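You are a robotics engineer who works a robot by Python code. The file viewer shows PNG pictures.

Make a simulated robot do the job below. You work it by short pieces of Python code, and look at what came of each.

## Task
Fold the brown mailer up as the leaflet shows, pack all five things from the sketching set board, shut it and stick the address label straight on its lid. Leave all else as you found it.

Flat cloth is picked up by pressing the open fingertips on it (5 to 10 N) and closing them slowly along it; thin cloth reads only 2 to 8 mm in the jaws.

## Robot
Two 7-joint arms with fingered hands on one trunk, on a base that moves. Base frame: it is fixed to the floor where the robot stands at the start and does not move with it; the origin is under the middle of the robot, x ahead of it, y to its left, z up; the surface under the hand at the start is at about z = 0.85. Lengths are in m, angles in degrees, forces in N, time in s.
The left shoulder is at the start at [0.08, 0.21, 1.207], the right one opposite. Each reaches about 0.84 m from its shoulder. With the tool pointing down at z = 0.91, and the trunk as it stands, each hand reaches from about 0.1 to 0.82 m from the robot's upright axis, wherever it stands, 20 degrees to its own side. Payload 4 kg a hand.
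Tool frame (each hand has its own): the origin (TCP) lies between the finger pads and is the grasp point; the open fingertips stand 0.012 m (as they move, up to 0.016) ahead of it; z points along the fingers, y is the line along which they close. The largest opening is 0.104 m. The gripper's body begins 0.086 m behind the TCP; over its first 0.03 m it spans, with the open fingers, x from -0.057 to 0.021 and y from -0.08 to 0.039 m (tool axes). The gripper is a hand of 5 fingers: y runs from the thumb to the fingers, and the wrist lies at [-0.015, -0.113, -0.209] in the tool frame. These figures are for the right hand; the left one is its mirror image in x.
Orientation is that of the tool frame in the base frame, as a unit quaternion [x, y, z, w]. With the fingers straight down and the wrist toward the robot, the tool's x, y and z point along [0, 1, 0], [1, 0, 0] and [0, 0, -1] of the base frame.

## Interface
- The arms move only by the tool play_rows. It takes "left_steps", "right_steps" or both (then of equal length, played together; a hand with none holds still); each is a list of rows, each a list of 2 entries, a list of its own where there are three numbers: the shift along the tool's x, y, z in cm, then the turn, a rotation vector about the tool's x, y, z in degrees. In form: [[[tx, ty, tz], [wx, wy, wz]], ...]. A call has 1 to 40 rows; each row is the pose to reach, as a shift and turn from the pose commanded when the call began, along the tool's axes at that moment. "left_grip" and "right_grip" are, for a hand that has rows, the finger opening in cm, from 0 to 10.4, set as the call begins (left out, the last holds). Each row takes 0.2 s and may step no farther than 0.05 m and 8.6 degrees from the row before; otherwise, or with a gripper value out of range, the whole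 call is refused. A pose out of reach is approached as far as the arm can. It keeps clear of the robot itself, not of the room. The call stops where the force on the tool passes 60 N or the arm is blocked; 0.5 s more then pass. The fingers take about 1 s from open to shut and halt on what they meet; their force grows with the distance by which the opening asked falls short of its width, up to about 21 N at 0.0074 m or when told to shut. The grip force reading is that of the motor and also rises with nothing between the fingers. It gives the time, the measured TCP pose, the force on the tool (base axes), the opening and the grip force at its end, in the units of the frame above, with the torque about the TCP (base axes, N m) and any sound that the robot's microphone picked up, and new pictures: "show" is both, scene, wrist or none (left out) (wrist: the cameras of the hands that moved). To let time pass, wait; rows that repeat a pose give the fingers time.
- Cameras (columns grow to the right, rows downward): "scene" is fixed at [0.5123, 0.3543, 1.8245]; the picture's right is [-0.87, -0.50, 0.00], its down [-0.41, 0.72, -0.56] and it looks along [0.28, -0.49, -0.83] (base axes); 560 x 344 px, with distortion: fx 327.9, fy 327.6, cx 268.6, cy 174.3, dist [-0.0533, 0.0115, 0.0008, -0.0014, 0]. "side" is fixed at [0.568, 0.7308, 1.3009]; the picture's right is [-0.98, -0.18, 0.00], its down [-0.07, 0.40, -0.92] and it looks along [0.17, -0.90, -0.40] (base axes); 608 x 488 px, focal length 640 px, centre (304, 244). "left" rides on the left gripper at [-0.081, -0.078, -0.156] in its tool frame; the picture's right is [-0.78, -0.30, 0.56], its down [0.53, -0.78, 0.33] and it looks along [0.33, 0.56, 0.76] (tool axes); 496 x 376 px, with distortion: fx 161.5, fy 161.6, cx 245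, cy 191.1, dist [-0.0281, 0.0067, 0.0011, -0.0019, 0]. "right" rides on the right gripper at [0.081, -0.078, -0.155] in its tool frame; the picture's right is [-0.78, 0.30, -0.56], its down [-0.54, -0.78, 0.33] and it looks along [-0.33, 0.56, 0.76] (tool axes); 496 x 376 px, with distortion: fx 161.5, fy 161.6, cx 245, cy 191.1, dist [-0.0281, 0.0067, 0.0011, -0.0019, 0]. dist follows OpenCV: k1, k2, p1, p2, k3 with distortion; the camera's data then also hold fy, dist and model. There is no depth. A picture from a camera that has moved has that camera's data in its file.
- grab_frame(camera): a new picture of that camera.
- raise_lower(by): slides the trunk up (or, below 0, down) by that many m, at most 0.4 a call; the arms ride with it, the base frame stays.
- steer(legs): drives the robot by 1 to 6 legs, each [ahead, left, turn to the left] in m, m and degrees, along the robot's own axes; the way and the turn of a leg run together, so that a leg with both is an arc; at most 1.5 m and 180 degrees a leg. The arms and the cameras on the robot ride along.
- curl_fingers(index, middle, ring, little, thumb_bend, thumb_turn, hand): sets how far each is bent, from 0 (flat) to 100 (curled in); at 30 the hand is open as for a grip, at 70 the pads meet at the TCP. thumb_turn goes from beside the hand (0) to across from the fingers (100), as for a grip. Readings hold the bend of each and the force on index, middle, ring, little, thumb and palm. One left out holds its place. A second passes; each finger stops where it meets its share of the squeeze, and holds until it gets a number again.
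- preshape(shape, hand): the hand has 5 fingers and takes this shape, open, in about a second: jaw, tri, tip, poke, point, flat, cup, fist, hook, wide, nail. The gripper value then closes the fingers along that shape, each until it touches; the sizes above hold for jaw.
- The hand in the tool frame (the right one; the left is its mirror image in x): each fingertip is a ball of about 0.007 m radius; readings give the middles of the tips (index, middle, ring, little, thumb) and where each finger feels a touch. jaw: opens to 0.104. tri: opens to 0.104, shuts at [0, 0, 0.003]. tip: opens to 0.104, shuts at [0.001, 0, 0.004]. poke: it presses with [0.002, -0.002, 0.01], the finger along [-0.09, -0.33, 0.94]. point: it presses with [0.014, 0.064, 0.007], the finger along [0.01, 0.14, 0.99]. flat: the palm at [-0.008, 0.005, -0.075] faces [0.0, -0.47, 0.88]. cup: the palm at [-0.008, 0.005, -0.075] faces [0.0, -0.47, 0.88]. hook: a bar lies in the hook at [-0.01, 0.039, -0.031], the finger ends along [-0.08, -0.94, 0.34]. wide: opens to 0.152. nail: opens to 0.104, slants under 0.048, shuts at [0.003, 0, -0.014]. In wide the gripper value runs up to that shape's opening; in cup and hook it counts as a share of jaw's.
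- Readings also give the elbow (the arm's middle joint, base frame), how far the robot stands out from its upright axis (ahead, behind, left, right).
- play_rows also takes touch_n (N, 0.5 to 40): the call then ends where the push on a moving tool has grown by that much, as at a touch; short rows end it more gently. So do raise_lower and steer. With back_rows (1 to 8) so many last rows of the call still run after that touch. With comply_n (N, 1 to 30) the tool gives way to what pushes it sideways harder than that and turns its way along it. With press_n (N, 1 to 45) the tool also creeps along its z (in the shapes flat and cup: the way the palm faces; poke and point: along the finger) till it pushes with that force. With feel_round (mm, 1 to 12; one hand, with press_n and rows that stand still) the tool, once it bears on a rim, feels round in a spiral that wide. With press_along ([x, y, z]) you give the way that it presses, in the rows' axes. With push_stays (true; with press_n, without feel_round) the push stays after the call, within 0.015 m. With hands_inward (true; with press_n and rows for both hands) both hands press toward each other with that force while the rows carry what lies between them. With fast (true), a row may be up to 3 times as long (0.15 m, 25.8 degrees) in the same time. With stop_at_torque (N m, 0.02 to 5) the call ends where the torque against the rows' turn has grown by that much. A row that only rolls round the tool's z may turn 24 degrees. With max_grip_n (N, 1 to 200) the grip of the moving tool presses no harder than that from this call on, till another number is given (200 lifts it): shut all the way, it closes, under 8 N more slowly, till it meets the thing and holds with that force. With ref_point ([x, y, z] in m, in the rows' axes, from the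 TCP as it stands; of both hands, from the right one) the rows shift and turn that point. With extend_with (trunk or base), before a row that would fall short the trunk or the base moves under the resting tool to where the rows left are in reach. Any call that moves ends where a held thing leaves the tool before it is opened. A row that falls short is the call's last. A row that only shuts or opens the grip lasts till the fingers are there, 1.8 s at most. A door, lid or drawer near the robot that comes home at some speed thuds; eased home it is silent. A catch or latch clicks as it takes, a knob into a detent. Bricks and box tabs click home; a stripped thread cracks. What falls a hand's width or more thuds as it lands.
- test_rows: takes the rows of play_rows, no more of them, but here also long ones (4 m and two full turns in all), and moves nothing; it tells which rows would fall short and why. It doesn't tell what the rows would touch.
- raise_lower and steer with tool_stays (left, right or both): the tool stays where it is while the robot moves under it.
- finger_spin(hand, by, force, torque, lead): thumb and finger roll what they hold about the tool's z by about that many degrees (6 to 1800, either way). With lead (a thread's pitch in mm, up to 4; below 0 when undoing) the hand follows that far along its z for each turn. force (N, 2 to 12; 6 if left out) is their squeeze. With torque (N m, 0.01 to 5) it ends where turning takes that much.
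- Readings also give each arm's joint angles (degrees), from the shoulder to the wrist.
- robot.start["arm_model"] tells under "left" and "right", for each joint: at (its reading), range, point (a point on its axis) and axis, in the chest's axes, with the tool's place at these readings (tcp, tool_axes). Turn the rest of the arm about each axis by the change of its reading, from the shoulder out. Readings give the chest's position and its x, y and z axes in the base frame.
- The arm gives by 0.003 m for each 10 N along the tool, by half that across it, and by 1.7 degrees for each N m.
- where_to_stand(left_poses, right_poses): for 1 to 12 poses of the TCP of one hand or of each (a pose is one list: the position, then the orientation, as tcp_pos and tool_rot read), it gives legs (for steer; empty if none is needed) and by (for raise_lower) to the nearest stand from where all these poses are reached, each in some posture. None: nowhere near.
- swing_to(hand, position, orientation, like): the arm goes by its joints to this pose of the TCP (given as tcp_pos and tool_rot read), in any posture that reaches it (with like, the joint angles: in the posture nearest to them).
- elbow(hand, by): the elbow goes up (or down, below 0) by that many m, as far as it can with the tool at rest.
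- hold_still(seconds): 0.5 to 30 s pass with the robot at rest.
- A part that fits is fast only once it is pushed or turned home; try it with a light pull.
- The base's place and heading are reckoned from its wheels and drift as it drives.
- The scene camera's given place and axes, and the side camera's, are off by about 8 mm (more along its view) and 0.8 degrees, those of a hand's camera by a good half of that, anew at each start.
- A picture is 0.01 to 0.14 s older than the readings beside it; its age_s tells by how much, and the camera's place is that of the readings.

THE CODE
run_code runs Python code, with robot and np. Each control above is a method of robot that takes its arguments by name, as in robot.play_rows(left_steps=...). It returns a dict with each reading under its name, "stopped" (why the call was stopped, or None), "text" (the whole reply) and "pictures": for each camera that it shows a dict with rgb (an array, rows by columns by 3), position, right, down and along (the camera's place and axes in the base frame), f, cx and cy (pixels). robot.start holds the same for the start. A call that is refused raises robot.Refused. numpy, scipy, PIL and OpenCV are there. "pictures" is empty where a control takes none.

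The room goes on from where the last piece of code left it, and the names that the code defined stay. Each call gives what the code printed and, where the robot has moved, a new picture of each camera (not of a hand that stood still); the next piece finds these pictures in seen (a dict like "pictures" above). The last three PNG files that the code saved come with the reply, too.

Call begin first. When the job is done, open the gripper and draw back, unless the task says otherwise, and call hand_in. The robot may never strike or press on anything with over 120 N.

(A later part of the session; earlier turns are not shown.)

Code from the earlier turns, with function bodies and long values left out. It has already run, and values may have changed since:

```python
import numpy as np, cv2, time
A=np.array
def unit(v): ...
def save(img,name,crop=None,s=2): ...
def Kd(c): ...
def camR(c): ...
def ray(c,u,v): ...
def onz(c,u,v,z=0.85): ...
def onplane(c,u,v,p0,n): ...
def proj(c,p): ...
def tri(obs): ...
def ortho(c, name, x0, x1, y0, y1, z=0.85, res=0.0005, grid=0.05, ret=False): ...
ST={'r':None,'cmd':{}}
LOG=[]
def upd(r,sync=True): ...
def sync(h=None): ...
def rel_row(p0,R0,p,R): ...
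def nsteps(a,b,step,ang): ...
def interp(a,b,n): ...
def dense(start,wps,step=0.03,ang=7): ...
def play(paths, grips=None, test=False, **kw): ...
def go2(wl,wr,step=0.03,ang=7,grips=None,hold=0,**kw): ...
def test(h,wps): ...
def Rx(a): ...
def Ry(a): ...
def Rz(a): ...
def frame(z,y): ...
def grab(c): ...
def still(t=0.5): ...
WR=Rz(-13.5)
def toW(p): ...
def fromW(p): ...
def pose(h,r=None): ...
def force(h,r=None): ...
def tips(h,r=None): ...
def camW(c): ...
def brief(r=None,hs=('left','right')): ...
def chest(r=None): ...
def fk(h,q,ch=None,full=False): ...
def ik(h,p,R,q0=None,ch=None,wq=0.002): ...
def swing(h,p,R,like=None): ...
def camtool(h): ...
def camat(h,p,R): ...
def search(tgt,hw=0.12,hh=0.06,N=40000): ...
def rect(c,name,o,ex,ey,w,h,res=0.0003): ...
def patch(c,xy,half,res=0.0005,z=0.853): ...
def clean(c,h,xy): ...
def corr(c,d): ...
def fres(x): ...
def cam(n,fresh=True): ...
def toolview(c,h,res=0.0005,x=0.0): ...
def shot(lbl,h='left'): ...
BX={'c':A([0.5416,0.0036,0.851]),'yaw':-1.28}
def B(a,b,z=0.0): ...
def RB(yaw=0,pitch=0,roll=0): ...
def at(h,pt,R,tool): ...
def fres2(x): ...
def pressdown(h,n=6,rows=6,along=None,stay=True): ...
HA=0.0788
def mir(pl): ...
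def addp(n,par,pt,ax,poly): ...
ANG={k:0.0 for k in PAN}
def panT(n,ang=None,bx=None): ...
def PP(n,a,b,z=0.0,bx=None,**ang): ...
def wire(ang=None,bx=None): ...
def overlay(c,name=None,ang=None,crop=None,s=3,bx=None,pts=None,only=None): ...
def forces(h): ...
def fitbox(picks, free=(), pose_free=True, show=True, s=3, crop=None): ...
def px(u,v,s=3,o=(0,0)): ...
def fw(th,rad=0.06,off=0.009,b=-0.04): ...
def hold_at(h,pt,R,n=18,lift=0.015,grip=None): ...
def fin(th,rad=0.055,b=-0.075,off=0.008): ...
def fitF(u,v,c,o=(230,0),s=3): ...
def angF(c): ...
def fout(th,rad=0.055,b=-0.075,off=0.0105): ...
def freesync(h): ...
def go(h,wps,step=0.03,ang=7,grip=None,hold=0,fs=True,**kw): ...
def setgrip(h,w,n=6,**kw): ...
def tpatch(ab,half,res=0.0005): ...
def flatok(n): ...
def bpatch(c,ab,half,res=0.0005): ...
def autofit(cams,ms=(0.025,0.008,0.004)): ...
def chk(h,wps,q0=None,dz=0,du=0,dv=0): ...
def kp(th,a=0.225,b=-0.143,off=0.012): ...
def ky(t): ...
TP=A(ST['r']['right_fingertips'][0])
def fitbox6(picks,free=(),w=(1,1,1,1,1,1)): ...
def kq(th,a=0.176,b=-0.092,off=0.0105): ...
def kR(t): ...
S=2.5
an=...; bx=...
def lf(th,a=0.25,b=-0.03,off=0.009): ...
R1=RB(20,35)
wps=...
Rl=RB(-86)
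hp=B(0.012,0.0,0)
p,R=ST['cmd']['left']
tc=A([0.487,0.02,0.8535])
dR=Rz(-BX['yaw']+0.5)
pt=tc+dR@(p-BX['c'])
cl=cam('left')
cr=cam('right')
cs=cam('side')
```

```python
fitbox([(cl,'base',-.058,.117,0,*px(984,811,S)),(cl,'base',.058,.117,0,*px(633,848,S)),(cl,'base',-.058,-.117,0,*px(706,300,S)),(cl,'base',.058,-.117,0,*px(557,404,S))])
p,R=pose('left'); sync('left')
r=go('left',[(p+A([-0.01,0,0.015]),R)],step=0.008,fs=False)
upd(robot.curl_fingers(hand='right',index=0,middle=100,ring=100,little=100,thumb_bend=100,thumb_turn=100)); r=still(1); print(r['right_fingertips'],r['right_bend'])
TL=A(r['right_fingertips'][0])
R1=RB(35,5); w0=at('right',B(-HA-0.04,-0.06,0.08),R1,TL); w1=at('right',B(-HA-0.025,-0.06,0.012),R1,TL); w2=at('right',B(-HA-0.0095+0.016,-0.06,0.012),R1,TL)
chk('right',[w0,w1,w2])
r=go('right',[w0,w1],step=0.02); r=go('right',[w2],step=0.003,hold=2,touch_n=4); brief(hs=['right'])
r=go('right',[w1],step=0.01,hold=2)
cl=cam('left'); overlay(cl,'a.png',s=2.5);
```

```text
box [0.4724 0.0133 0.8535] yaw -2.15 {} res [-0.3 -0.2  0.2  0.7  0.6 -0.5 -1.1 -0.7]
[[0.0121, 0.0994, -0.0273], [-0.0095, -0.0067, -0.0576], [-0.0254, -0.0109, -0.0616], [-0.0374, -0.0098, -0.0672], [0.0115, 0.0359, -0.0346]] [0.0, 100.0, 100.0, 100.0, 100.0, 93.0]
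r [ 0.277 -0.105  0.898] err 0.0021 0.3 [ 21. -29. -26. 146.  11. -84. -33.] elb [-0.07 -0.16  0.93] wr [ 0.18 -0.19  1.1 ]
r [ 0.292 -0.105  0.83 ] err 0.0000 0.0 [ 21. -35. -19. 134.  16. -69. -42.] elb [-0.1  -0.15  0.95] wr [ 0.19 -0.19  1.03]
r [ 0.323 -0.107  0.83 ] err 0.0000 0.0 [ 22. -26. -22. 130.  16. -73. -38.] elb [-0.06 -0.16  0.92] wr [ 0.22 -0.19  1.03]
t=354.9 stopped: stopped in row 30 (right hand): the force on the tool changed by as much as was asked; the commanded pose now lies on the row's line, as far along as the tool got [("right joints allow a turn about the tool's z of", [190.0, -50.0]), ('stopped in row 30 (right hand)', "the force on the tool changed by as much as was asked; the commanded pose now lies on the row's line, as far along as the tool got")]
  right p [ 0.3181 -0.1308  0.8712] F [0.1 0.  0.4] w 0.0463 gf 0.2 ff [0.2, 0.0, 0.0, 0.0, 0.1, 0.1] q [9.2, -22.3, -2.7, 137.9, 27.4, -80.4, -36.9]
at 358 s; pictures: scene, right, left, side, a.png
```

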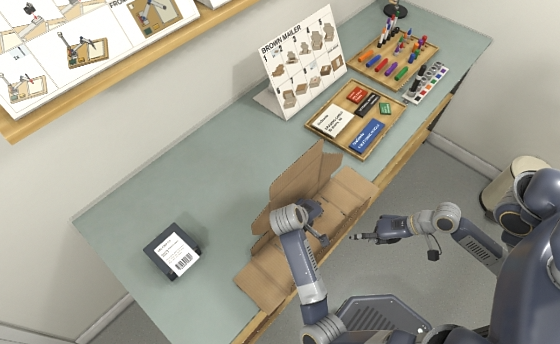

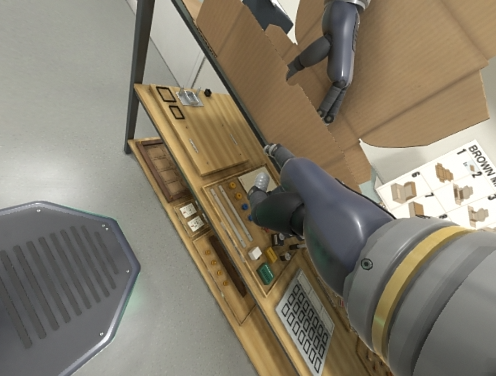

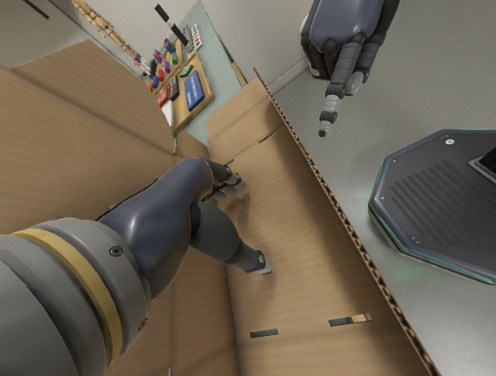

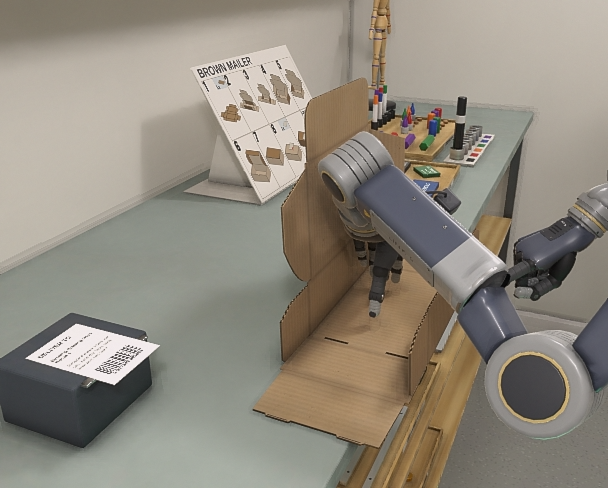

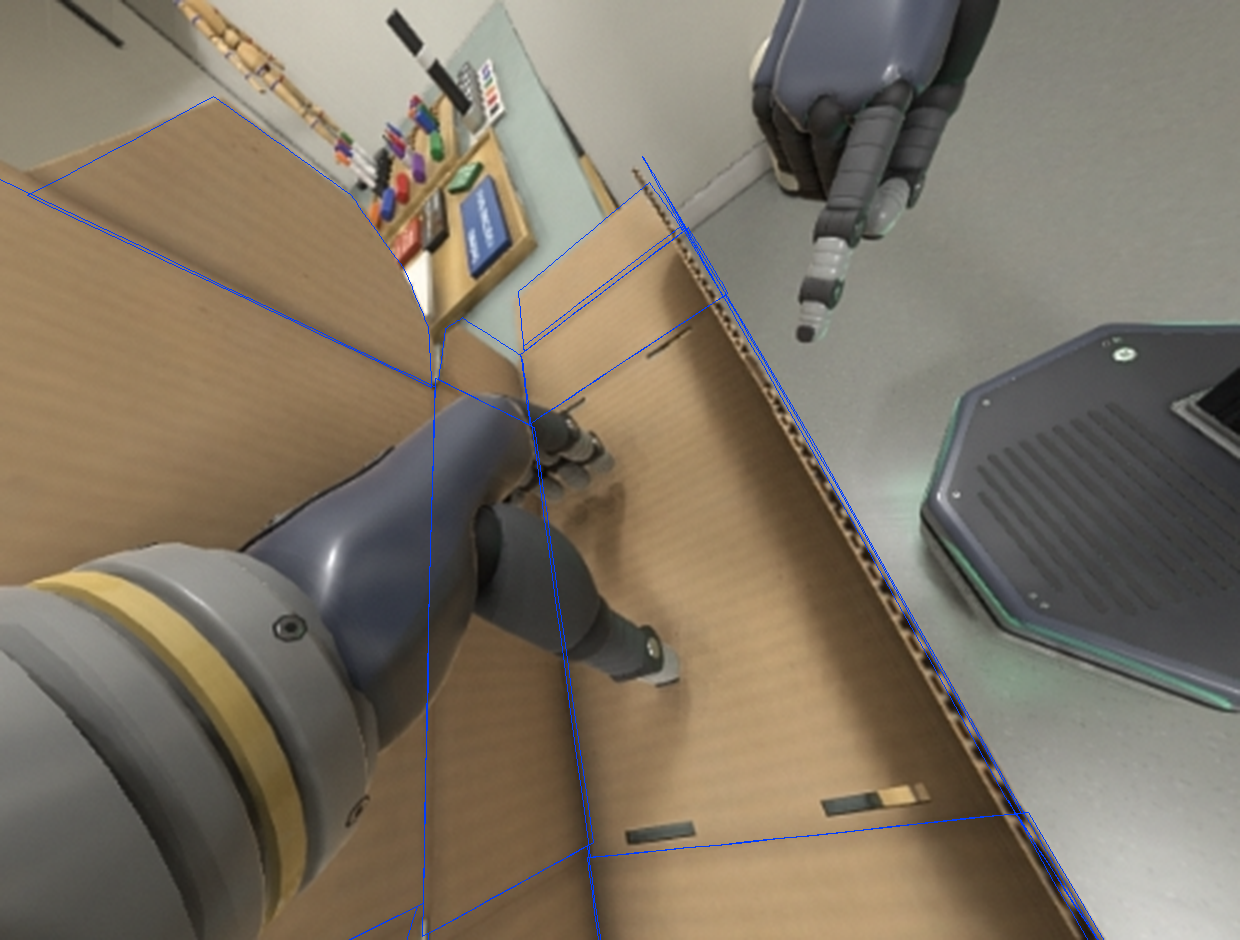

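```python
for t in LOG[-3:]:
    print([l for l in t.split('\n') if l.startswith(('right_tcp_pos','time_s','stopped','row','right_joint')) or 'short' in l or 'reach' in l])
_play=play
class Halt(Exception): pass
def play(paths,grips=None,**kw):
    r=_play(paths,grips,**kw)
    for h,pl in paths.items():
        e=np.linalg.norm(pose(h)[0]-pl[-1][0])
        if r['stopped'] or (e>0.008 and not kw.get('press_n')):
            print('!!',h,'off by %.3f'%e,'|',str(r['stopped'])[:130],[k+': '+str(v) for k,v in r.items() if 'short' in k or 'short' in str(v)[:300] and k not in('text','stopped','pictures')])
            if not kw.get('touch_n') and (e>0.015): raise Halt()
    snd=[l for l in r['text'].split('\n') if any(w in l.lower() for w in('sound','heard','click','thud','crack'))]
    if snd: print('SOUND',snd)
    return r
def brief(r=None,hs=('left','right')):
    r=r or ST['r']
    for h in hs:
        p,R=pose(h,r)
        tc=[np.round(p+R@A(t),3).tolist() for t in r.get(h+'_touch',[]) if t is not None]
        print(h,'p',np.round(p,4),'F',np.round(A(r.get(h+'_mean force',r[h+'_ft_force']))@WR,1),'w',r[h+'_grip_width'],'ff',r[h+'_finger forces'],'q',np.round(r[h+'_joint angles']).astype(int).tolist(),'touch',tc)
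```

```text
['time_s: 347.0', 'right_tcp_pos: [0.3816, -0.2284, 0.9408]', 'right_joint angles: [69.3, -9.2, -36.5, 144.4, 43.3, -111.5, -45.2]', "right hand out of reach, approached as far as the arm can: row 7 (row 7: the arm would meet the robot's body; short by 0.012 m and 1.0 degrees)"]
['time_s: 354.9', 'right_tcp_pos: [0.4034, -0.1905, 0.8712]', 'right_joint angles: [9.2, -22.3, -2.7, 137.9, 27.4, -80.4, -36.9]', "stopped in row 30 (right hand): the force on the tool changed by as much as was asked; the commanded pose now lies on the row's line, as far along as the tool got"]
['time_s: 357.5', 'right_tcp_pos: [0.3827, -0.1591, 0.8293]', 'right_joint angles: [5.8, -33.0, -11.0, 135.1, 15.3, -66.7, -32.9]']
at 358 s; pictures: none, as the robot has not moved
```

```python
def play(paths,grips=None,**kw):
    r=_play(paths,grips,**kw)
    oor=[l for l in r['text'].split('\n') if 'out of reach' in l]
    if oor: print(oor); sync_all=[sync(h) for h in paths]; raise Halt()
    for h,pl in paths.items():
        e=np.linalg.norm(pose(h)[0]-pl[-1][0])
        if r['stopped'] or (e>0.008 and not kw.get('press_n')):
            print('!!',h,'off by %.3f'%e,'|',str(r['stopped'])[:90])
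            if not kw.get('touch_n') and (e>0.015): raise Halt()
    snd=[l for l in r['text'].split('\n') if any(w in l.lower() for w in('sound','heard','click','thud','crack'))]
    if snd: print('SOUND',snd)
    return r
def trunk(by,stays='both'):
    r=upd(robot.raise_lower(by=by,tool_stays=stays) if stays else robot.raise_lower(by=by)); sync(); print('chest',chest()[0],r['stopped']); return r
_p0=_play
def _play(paths,grips=None,**kw):
    n=len(next(iter(paths.values())))
    for i in range(0,n,40):
        r=_p0({h:pl[i:i+40] for h,pl in paths.items()},grips if i==0 else None,**kw)
        if r['stopped'] or 'out of reach' in r['text']: break
        snd=[l for l in r['text'].split('\n') if any(w in l.lower() for w in('sound','heard','click','thud','crack'))]
        if snd and i+40<n: print('SOUND',snd)
    return r
trunk(0.10)
fitbox([(cl,'base',-.058,.117,0,*px(927,791,S)),(cl,'base',.058,.117,0,*px(627,837,S)),(cl,'base',-.058,-.117,0,*px(690,328,S)),(cl,'base',.026,-.117,0,*px(585,400,S))])
```

```text
chest [0.0017 0.0003 1.2857] None
box [0.4751 0.0138 0.8535] yaw -0.85 {} res [-0.2  0.   0.1  0.5  0.1 -0.5 -0.6 -0.6]
at 360 s; pictures: scene, side
```

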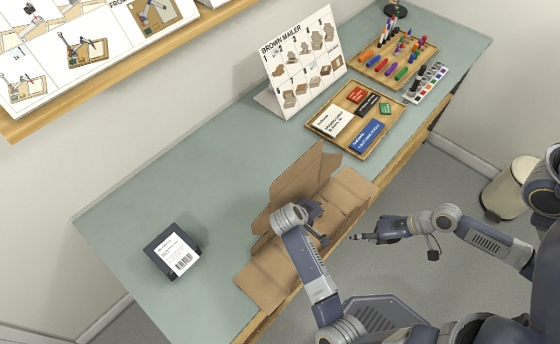

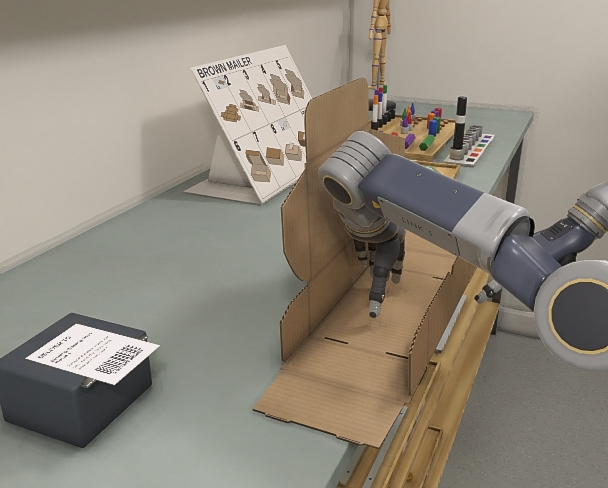

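```python
R1=RB(35,5); w1=at('right',B(-HA-0.025,-0.03,0.012),R1,TL); w2=at('right',B(-HA-0.0095+0.011,-0.03,0.012),R1,TL)
r=go('right',[w1],step=0.02); r=go('right',[w2],step=0.003,hold=2,touch_n=4); r=go('right',[w1],step=0.01)
BX['c'][0]+=0.009; BX['yaw']=0
hp=B(0.005,0.02,0)
r=go('left',[(hp+A([0,0,0.025]),RB(-86))],step=0.01,grip=8)
r=go('left',[(hp+A([0,0,0.003]),RB(-86))],step=0.004,touch_n=4); r=pressdown('left',18,rows=8); brief(hs=['left'])
cl=cam('left'); overlay(cl,'a.png',s=2.5);
def ear(n,phi,lev=0.052,h=0.024,off=0.0105):
    sg=1 if n[1]=='L' else -1; sa=1 if n[0]=='K' else -1
    return PP(n,sa*(HA+h),sg*(0.12+lev),-off,**{n:phi})
def eR(n,phi):
    sg=1 if n[1]=='L' else -1
    y=np.interp(phi,[0,90,135],[98,90,78]) if n[0]=='K' else np.interp(phi,[0,90,135],[45,80,100])
    return RB(-sg*y,0)
chk('right',[at('right',ear('KR',p_),eR('KR',p_),TL) for p_ in (-15,45,90,130)]+[at('right',ear('FR',p_),eR('FR',p_),TL) for p_ in (-15,45,90,130)])
```

```text
!! left off by 0.008 | stopped in row 6 (left hand): the force on the tool changed by as much as was asked; the c
left p [0.4892 0.0314 0.8642] F [-1.7 -0.5 16. ] w 0.081 ff [0.1, 10.2, 0.1, 0.0, 8.5, 0.1] q [14, 32, -36, 69, 53, -80, -68] touch [[0.5, -0.016, 0.853], [0.483, 0.086, 0.853]]
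r [ 0.613 -0.251  0.846] err 0.0138 4.6 [  15.   67.  -27.    3.   60.  -82. -120.] elb [ 0.33 -0.29  1.15] wr [ 0.61 -0.35  1.07]
r [ 0.554 -0.247  0.852] err 0.0000 0.0 [  24.   53.  -28.   30.   58.  -91. -107.] elb [ 0.28 -0.31  1.09] wr [ 0.58 -0.36  1.06]
r [ 0.525 -0.214  0.854] err 0.0000 0.0 [ 27.  42. -28.  49.  55. -92. -96.] elb [ 0.24 -0.3   1.05] wr [ 0.54 -0.33  1.06]
r [ 0.513 -0.179  0.853] err 0.0000 0.0 [ 27.  34. -28.  62.  52. -87. -82.] elb [ 0.21 -0.29  1.03] wr [ 0.51 -0.29  1.06]
r [ 0.322 -0.233  0.849] err 0.0000 0.0 [ 41. -13.  -6. 110.  35. -90. -77.] elb [ 0.01 -0.16  1.  ] wr [ 0.25 -0.32  1.06]
r [ 0.401 -0.243  0.848] err 0.0000 0.0 [ 36.   9. -11.  91.  39. -96. -82.] elb [ 0.1  -0.23  0.99] wr [ 0.36 -0.35  1.06]
r [ 0.452 -0.216  0.847] err 0.0000 0.0 [ 28.  23. -15.  75.  43. -98. -89.] elb [ 0.16 -0.26  1.  ] wr [ 0.45 -0.33  1.06]
r [ 0.477 -0.177  0.847] err 0.0000 0.0 [  21.   32.  -19.   62.   46. -100.  -98.] elb [ 0.21 -0.27  1.02] wr [ 0.51 -0.29  1.06]
at 369 s; pictures: scene, right, left, side, a.png
```

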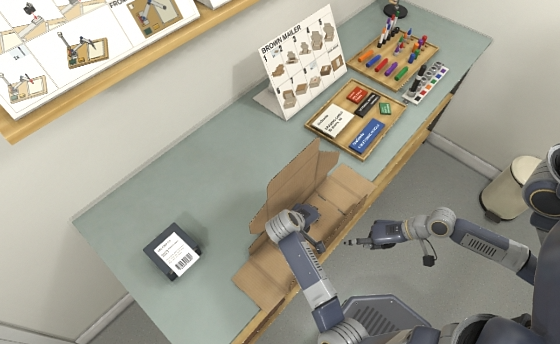

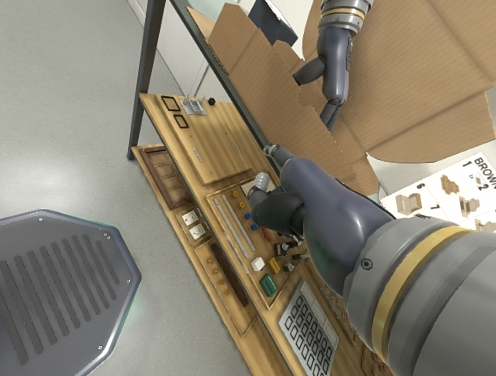

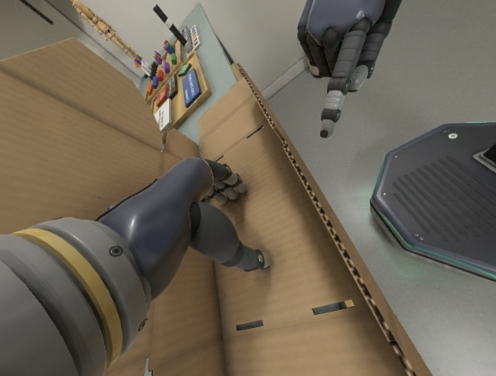

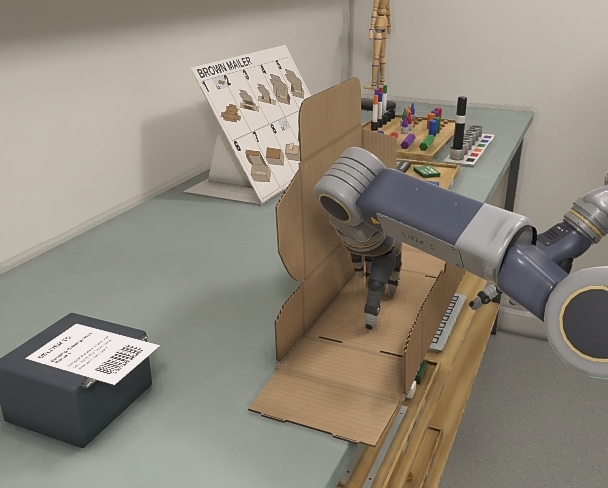

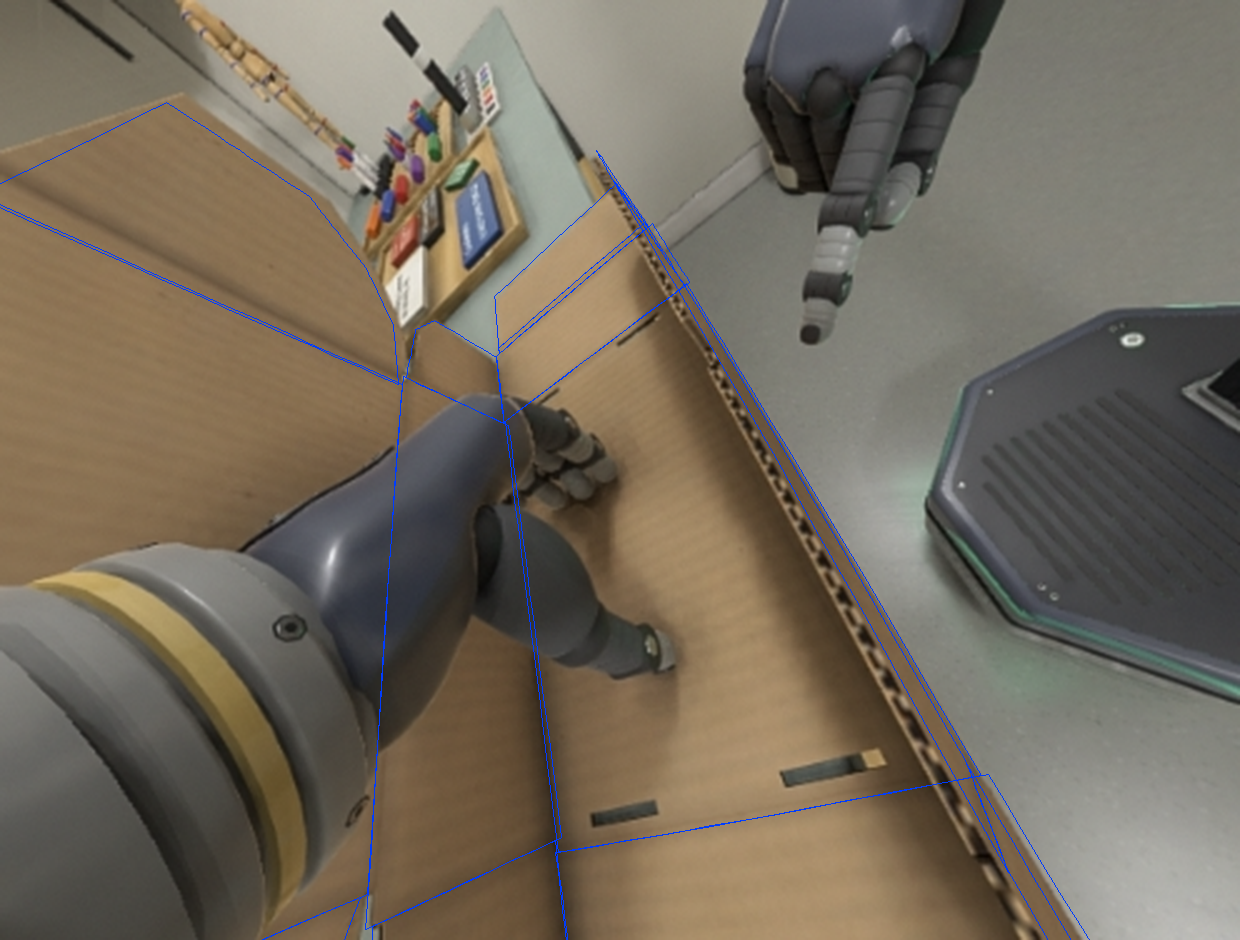

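```python
fitbox([(cl,'base',-.058,.117,0,*px(884,757,S)),(cl,'base',.058,.117,0,*px(592,820,S)),(cl,'base',-.058,-.117,0,*px(657,316,S)),(cl,'base',.026,-.117,0,*px(558,391,S)),(cl,'F',-.156,.1205,0,*px(972,860,S))],['F'])
ANG['F']=91
def eR(n,phi):
    sg=1 if n[1]=='L' else -1
    y=np.interp(phi,[0,30,90,135],[86,92,90,78]) if n[0]=='K' else np.interp(phi,[0,90,135],[45,80,100])
    return RB(-sg*y,0)
def foldear(h,n,top,TLh,start=-10,back=70):
    r=go(h,[at(h,ear(n,p_),eR(n,p_),TLh) for p_ in list(range(start,top,10))+[top]],step=0.006,hold=3); brief(hs=[h])
    o='left' if h=='right' else 'right'
    overlay(cam(o),'a.png',{n:top},s=2)
    r=go(h,[at(h,ear(n,p_),eR(n,p_),TLh) for p_ in range(top-10,back-1,-10)]+[at(h,ear(n,back,off=0.02),eR(n,back),TLh)],step=0.008,hold=3); brief(hs=[h])
r=go('right',[at('right',ear('FR',-10,off=0.02),eR('FR',0),TL)],step=0.02)
foldear('right','FR',130,TL)
cl=cam('left'); cr=cam('right'); overlay(cl,'b.png',{'FR':85},crop=(150,0,350,200),s=4); overlay(cr,'c.png',{'FR':85},s=2.5);
```

```text
box [0.4858 0.0127 0.8535] yaw 0.45 {'F': np.float64(94.1)} res [-0.3  0.2  0.   1.   0.2 -1.2 -0.6 -0.7 -0.  -0.2]
right p [ 0.4782 -0.1791  0.8488] F [ 0.4 -0.5  0. ] w 0.0448 ff [1.1, 0.0, 0.1, 0.0, 0.0, 0.1] q [1, 32, 16, 62, 26, -106, -107] touch [[0.444, -0.081, 0.871]]
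right p [ 0.4313 -0.2424  0.8493] F [-0.1  0.2 -0. ] w 0.0461 ff [0.0, 0.0, 0.0, 0.1, 0.0, 0.1] q [4, 18, 25, 82, 30, -104, -95] touch []
at 385 s; pictures: scene, right, side, a.png, b.png, c.png
```

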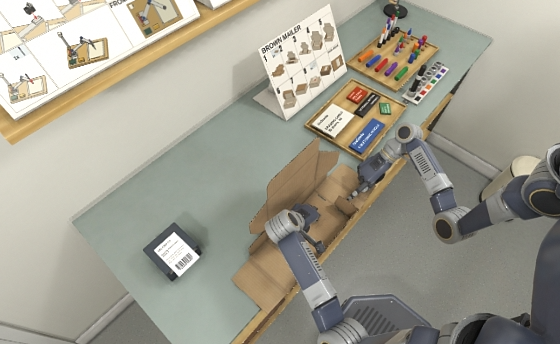

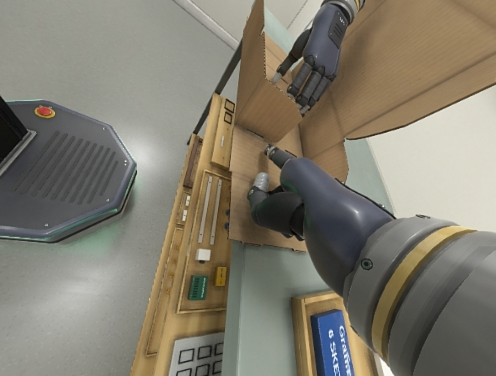

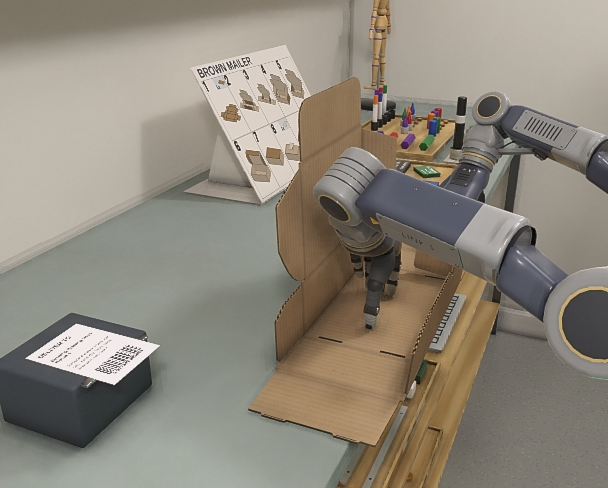

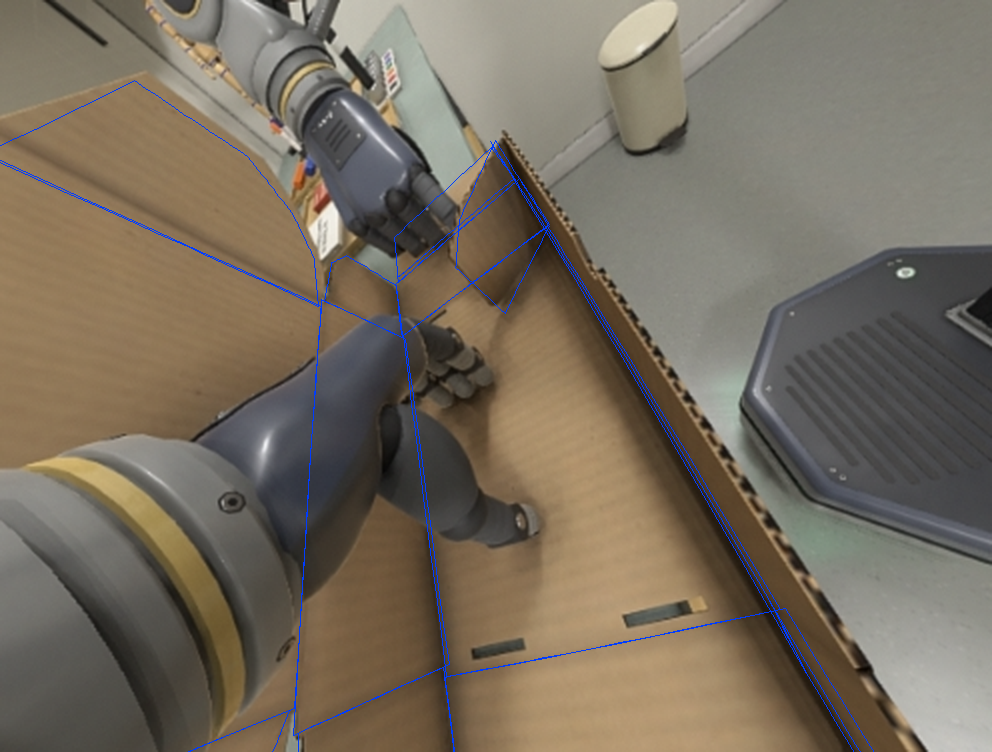

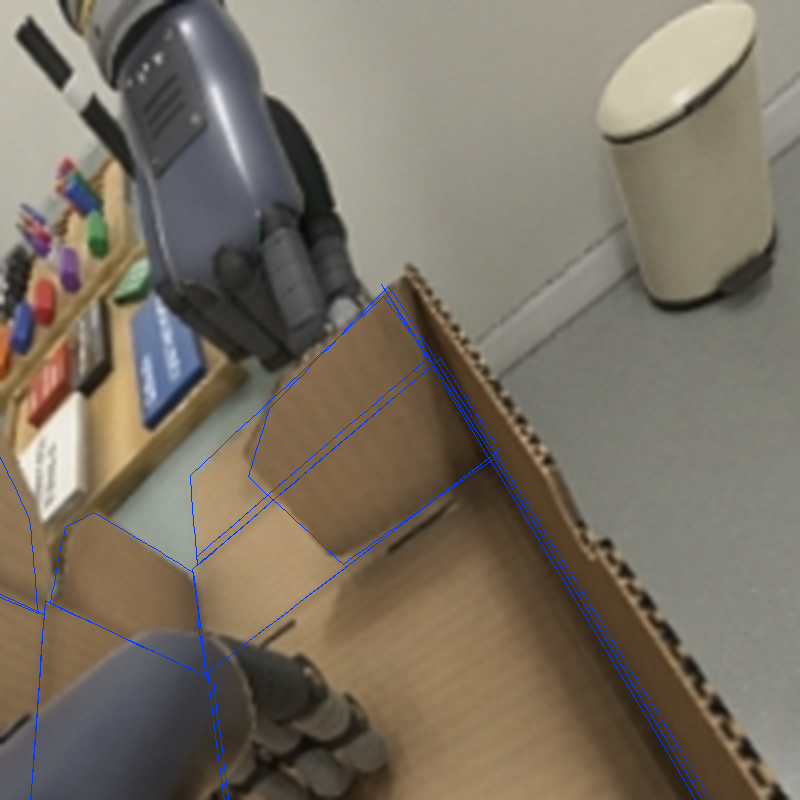

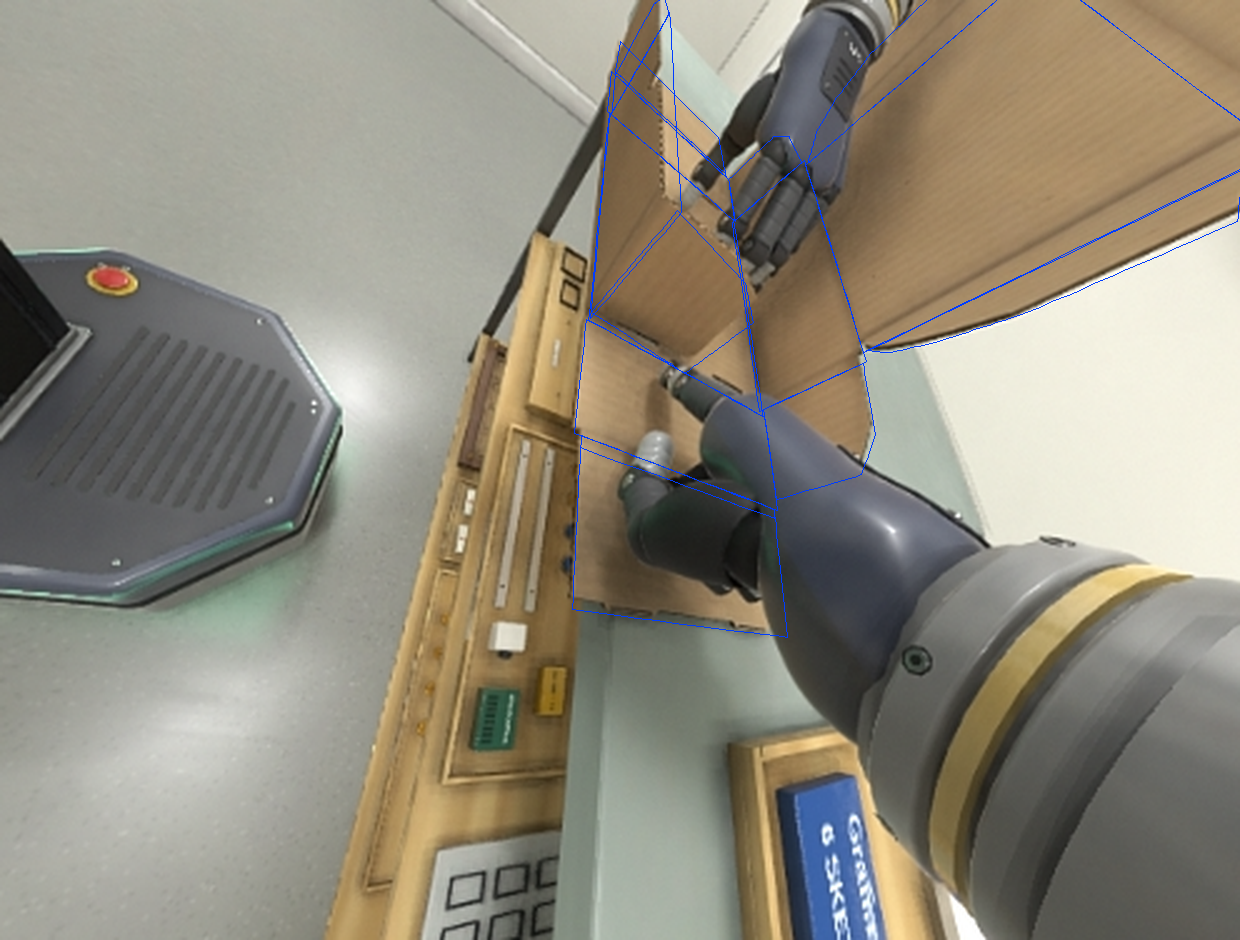

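```python
ANG.update(FR=83,F=85)
st=ear('KR',0,off=0.022)
wps=[at('right',B(-0.02,-0.225,0.10),RB(75,0),TL),at('right',B(0.105,-0.225,0.10),RB(80,0),TL),at('right',st+A([0,0,0.05]),RB(82,0),TL),at('right',st,RB(84,0),TL)]
chk('right',wps+[at('right',ear('KR',p_),eR('KR',p_),TL) for p_ in (0,20,40)]); print(test('right',wps))
r=go('right',wps[:2],step=0.02); r=go('right',wps[2:],step=0.01,touch_n=3); brief(hs=['right'])
if not r['stopped']:
    foldear('right','KR',132,TL,start=0)
cl=cam('left'); cr=cam('right'); overlay(cl,'b.png',{'KR':85},crop=(120,0,320,200),s=4);
```

```text
r [ 0.454 -0.312  0.926] err 0.0000 0.0 [  30.   32.    1.   76.   39. -114.  -92.] elb [ 0.2  -0.28  1.02] wr [ 0.44 -0.43  1.14]
r [ 0.588 -0.311  0.926] err 0.0000 0.0 [  23.   60.   -2.   28.   37.  -97. -101.] elb [ 0.31 -0.31  1.12] wr [ 0.58 -0.43  1.14]
r [ 0.588 -0.259  0.896] err 0.0000 0.0 [  18.   55.   -2.   31.   38.  -93. -100.] elb [ 0.3  -0.28  1.1 ] wr [ 0.59 -0.37  1.11]
r [ 0.591 -0.259  0.846] err 0.0000 0.0 [  17.   60.   -2.   13.   38.  -84. -109.] elb [ 0.31 -0.29  1.12] wr [ 0.6  -0.37  1.06]
r [ 0.583 -0.259  0.848] err 0.0000 0.0 [  18.   58.   -2.   17.   38.  -86. -110.] elb [ 0.31 -0.29  1.11] wr [ 0.59 -0.37  1.06]
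r [ 0.572 -0.258  0.85 ] err 0.0000 0.0 [  18.   56.   -3.   21.   38.  -90. -111.] elb [ 0.3  -0.29  1.11] wr [ 0.59 -0.37  1.06]
r [ 0.557 -0.251  0.851] err 0.0000 0.0 [  18.   52.   -4.   29.   38.  -94. -110.] elb [ 0.29 -0.28  1.09] wr [ 0.58 -0.36  1.06]
every row is in reach
right fingertips at the last pose, as now bent (base frame): [[0.658, -0.283, 0.873], [0.645, -0.388, 0.906], [0.658, -0.396, 0.91], [0.669, -0.4, 0.915], [0.638, -0.341, 0.882]]
right p [ 0.5908 -0.2591  0.8465] F [-0.1 -0.9  0.1] w 0.0453 ff [0.0, 0.0, 0.0, 0.0, 0.1, 0.1] q [18, 58, -1, 18, 37, -86, -108] touch []
right p [ 0.5136 -0.1775  0.8537] F [-0.8 -0.6  0.4] w 0.0446 ff [1.4, 0.0, 0.0, 0.1, 0.0, 0.0] q [11, 31, 0, 64, 37, -94, -87] touch [[0.53, -0.076, 0.877]]
right p [ 0.5399 -0.2406  0.8538] F [ 0.3 -0.1  0.4] w 0.0451 ff [0.0, 0.0, 0.0, 0.1, 0.1, 0.0] q [18, 45, -2, 42, 37, -98, -106] touch []
at 405 s; pictures: scene, right, side, a.png, b.png
```

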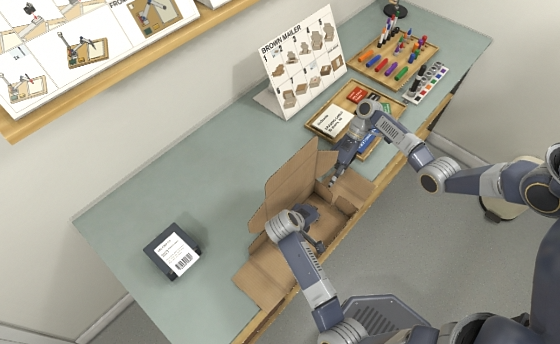

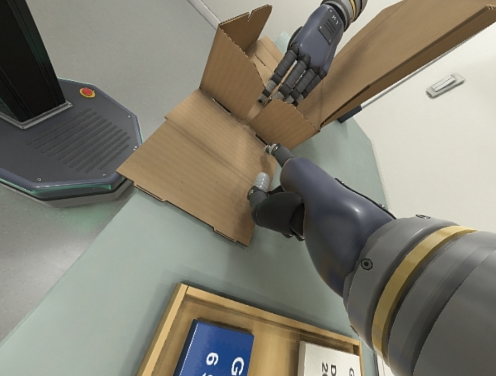

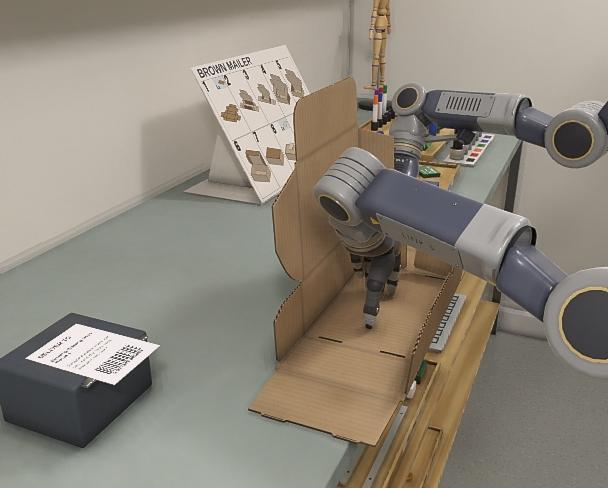

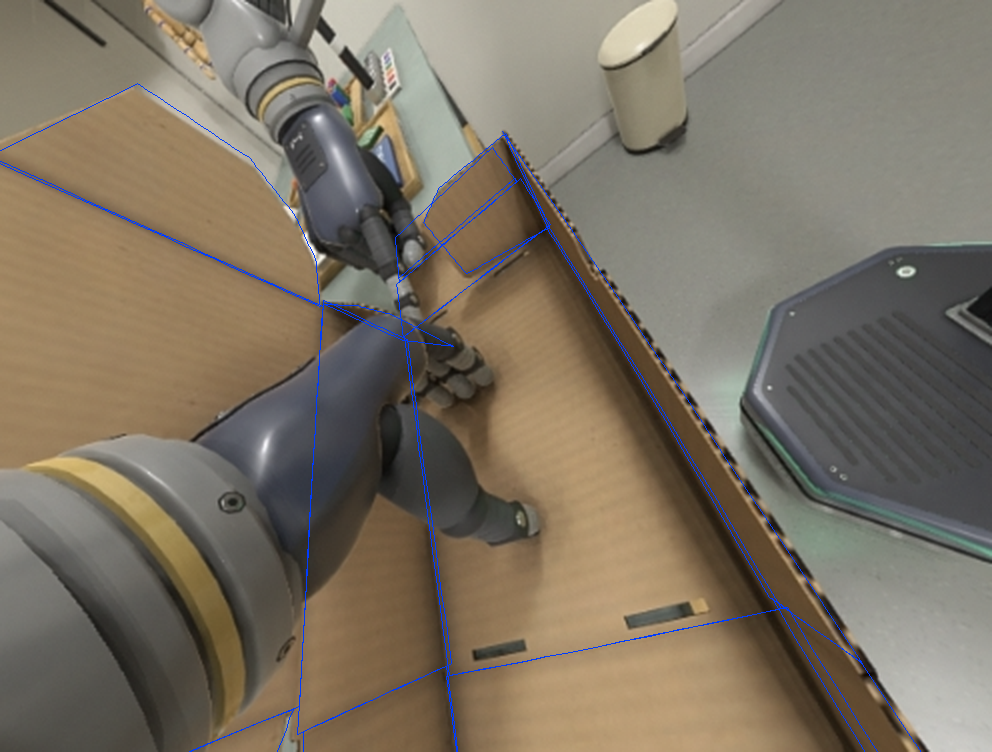

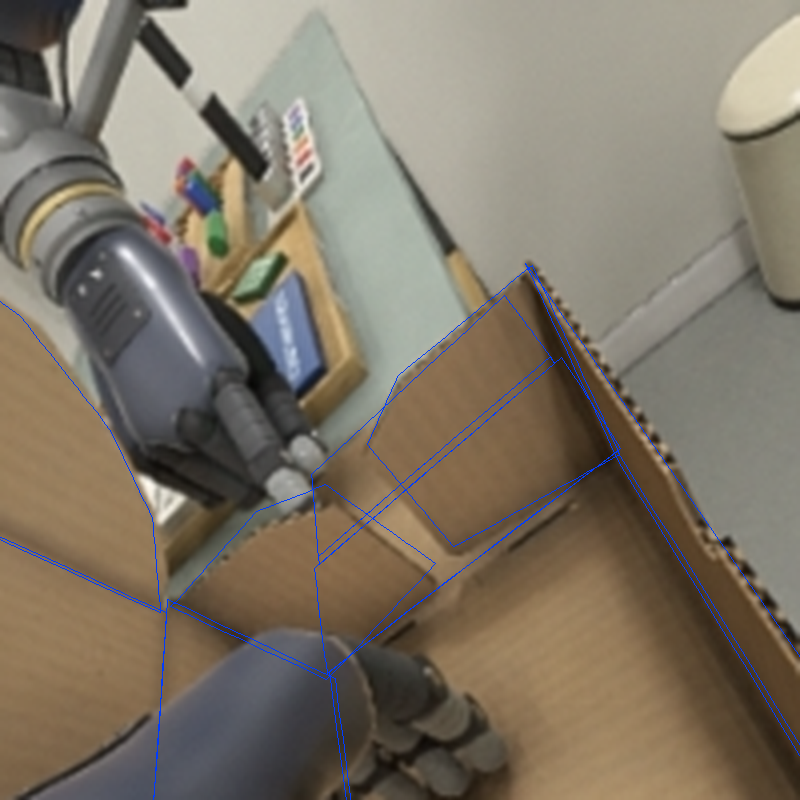

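```python
ANG.update(KR=93,K=82)
r=go('right',[at('right',B(0.0,-0.19,0.13),RB(70,0),TL)],step=0.015)
sync('left'); p,R=ST['cmd']['left']
r=go('left',[(p+A([-0.003,0,0.02]),R)],step=0.01,fs=False)
r=go('left',[(p+A([-0.015,0,0.12]),R),(B(0.0,0.30,0.15),RB(-10))],step=0.02)
upd(robot.preshape(shape='point',hand='left')); upd(robot.curl_fingers(hand='left',index=0,middle=100,ring=100,little=100,thumb_bend=100,thumb_turn=100))
upd(robot.preshape(shape='jaw',hand='right'))
Rh=RB(68); hp=B(0.003,-0.015,0)
r=go('right',[(hp+A([-0.01,0,0.13]),Rh)],step=0.02,grip=8)
r=go('right',[(hp+A([0,0,0.028]),Rh)],step=0.015,touch_n=3)
r=go('right',[(hp+A([0,0,0.003]),Rh)],step=0.004,touch_n=4); r=pressdown('right',18,rows=8); brief()
TLl=A(ST['r']['left_fingertips'][0]); print(ST['r']['left_fingertips'])
cl=cam('left'); cr=cam('right'); cs=cam('side'); overlay(cl,'a.png',s=2.5); overlay(cr,'b.png',s=2.5); save(cs,'c.png',crop=(0,290,200,460),s=5)
```

```text
!! left off by 0.009 | None
!! right off by 0.008 | stopped in row 7 (right hand): the force on the tool changed by as much as was asked; the 
left p [0.4827 0.3137 1.0072] F [0.1 0.1 0.1] w 0.0458 ff [0.0, 0.0, 0.0, 0.1, 0.0, 0.1] q [40, 26, -19, 105, 26, -96, -20] touch []
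right p [ 0.4888 -0.0008  0.8641] F [-2.   0.1 15.7] w 0.0774 ff [0.1, 10.6, 0.0, 0.1, 8.3, 0.1] q [-9, 23, -7, 77, 33, -76, -54] touch [[0.514, 0.04, 0.853], [0.465, -0.049, 0.853]]
[[-0.0115, 0.0963, -0.0235], [0.0094, -0.0072, -0.0573], [0.0252, -0.0099, -0.0635], [0.0375, -0.0091, -0.0667], [-0.0136, 0.0362, -0.0339]]
at 430 s; pictures: scene, right, left, side, a.png, b.png, c.png
```

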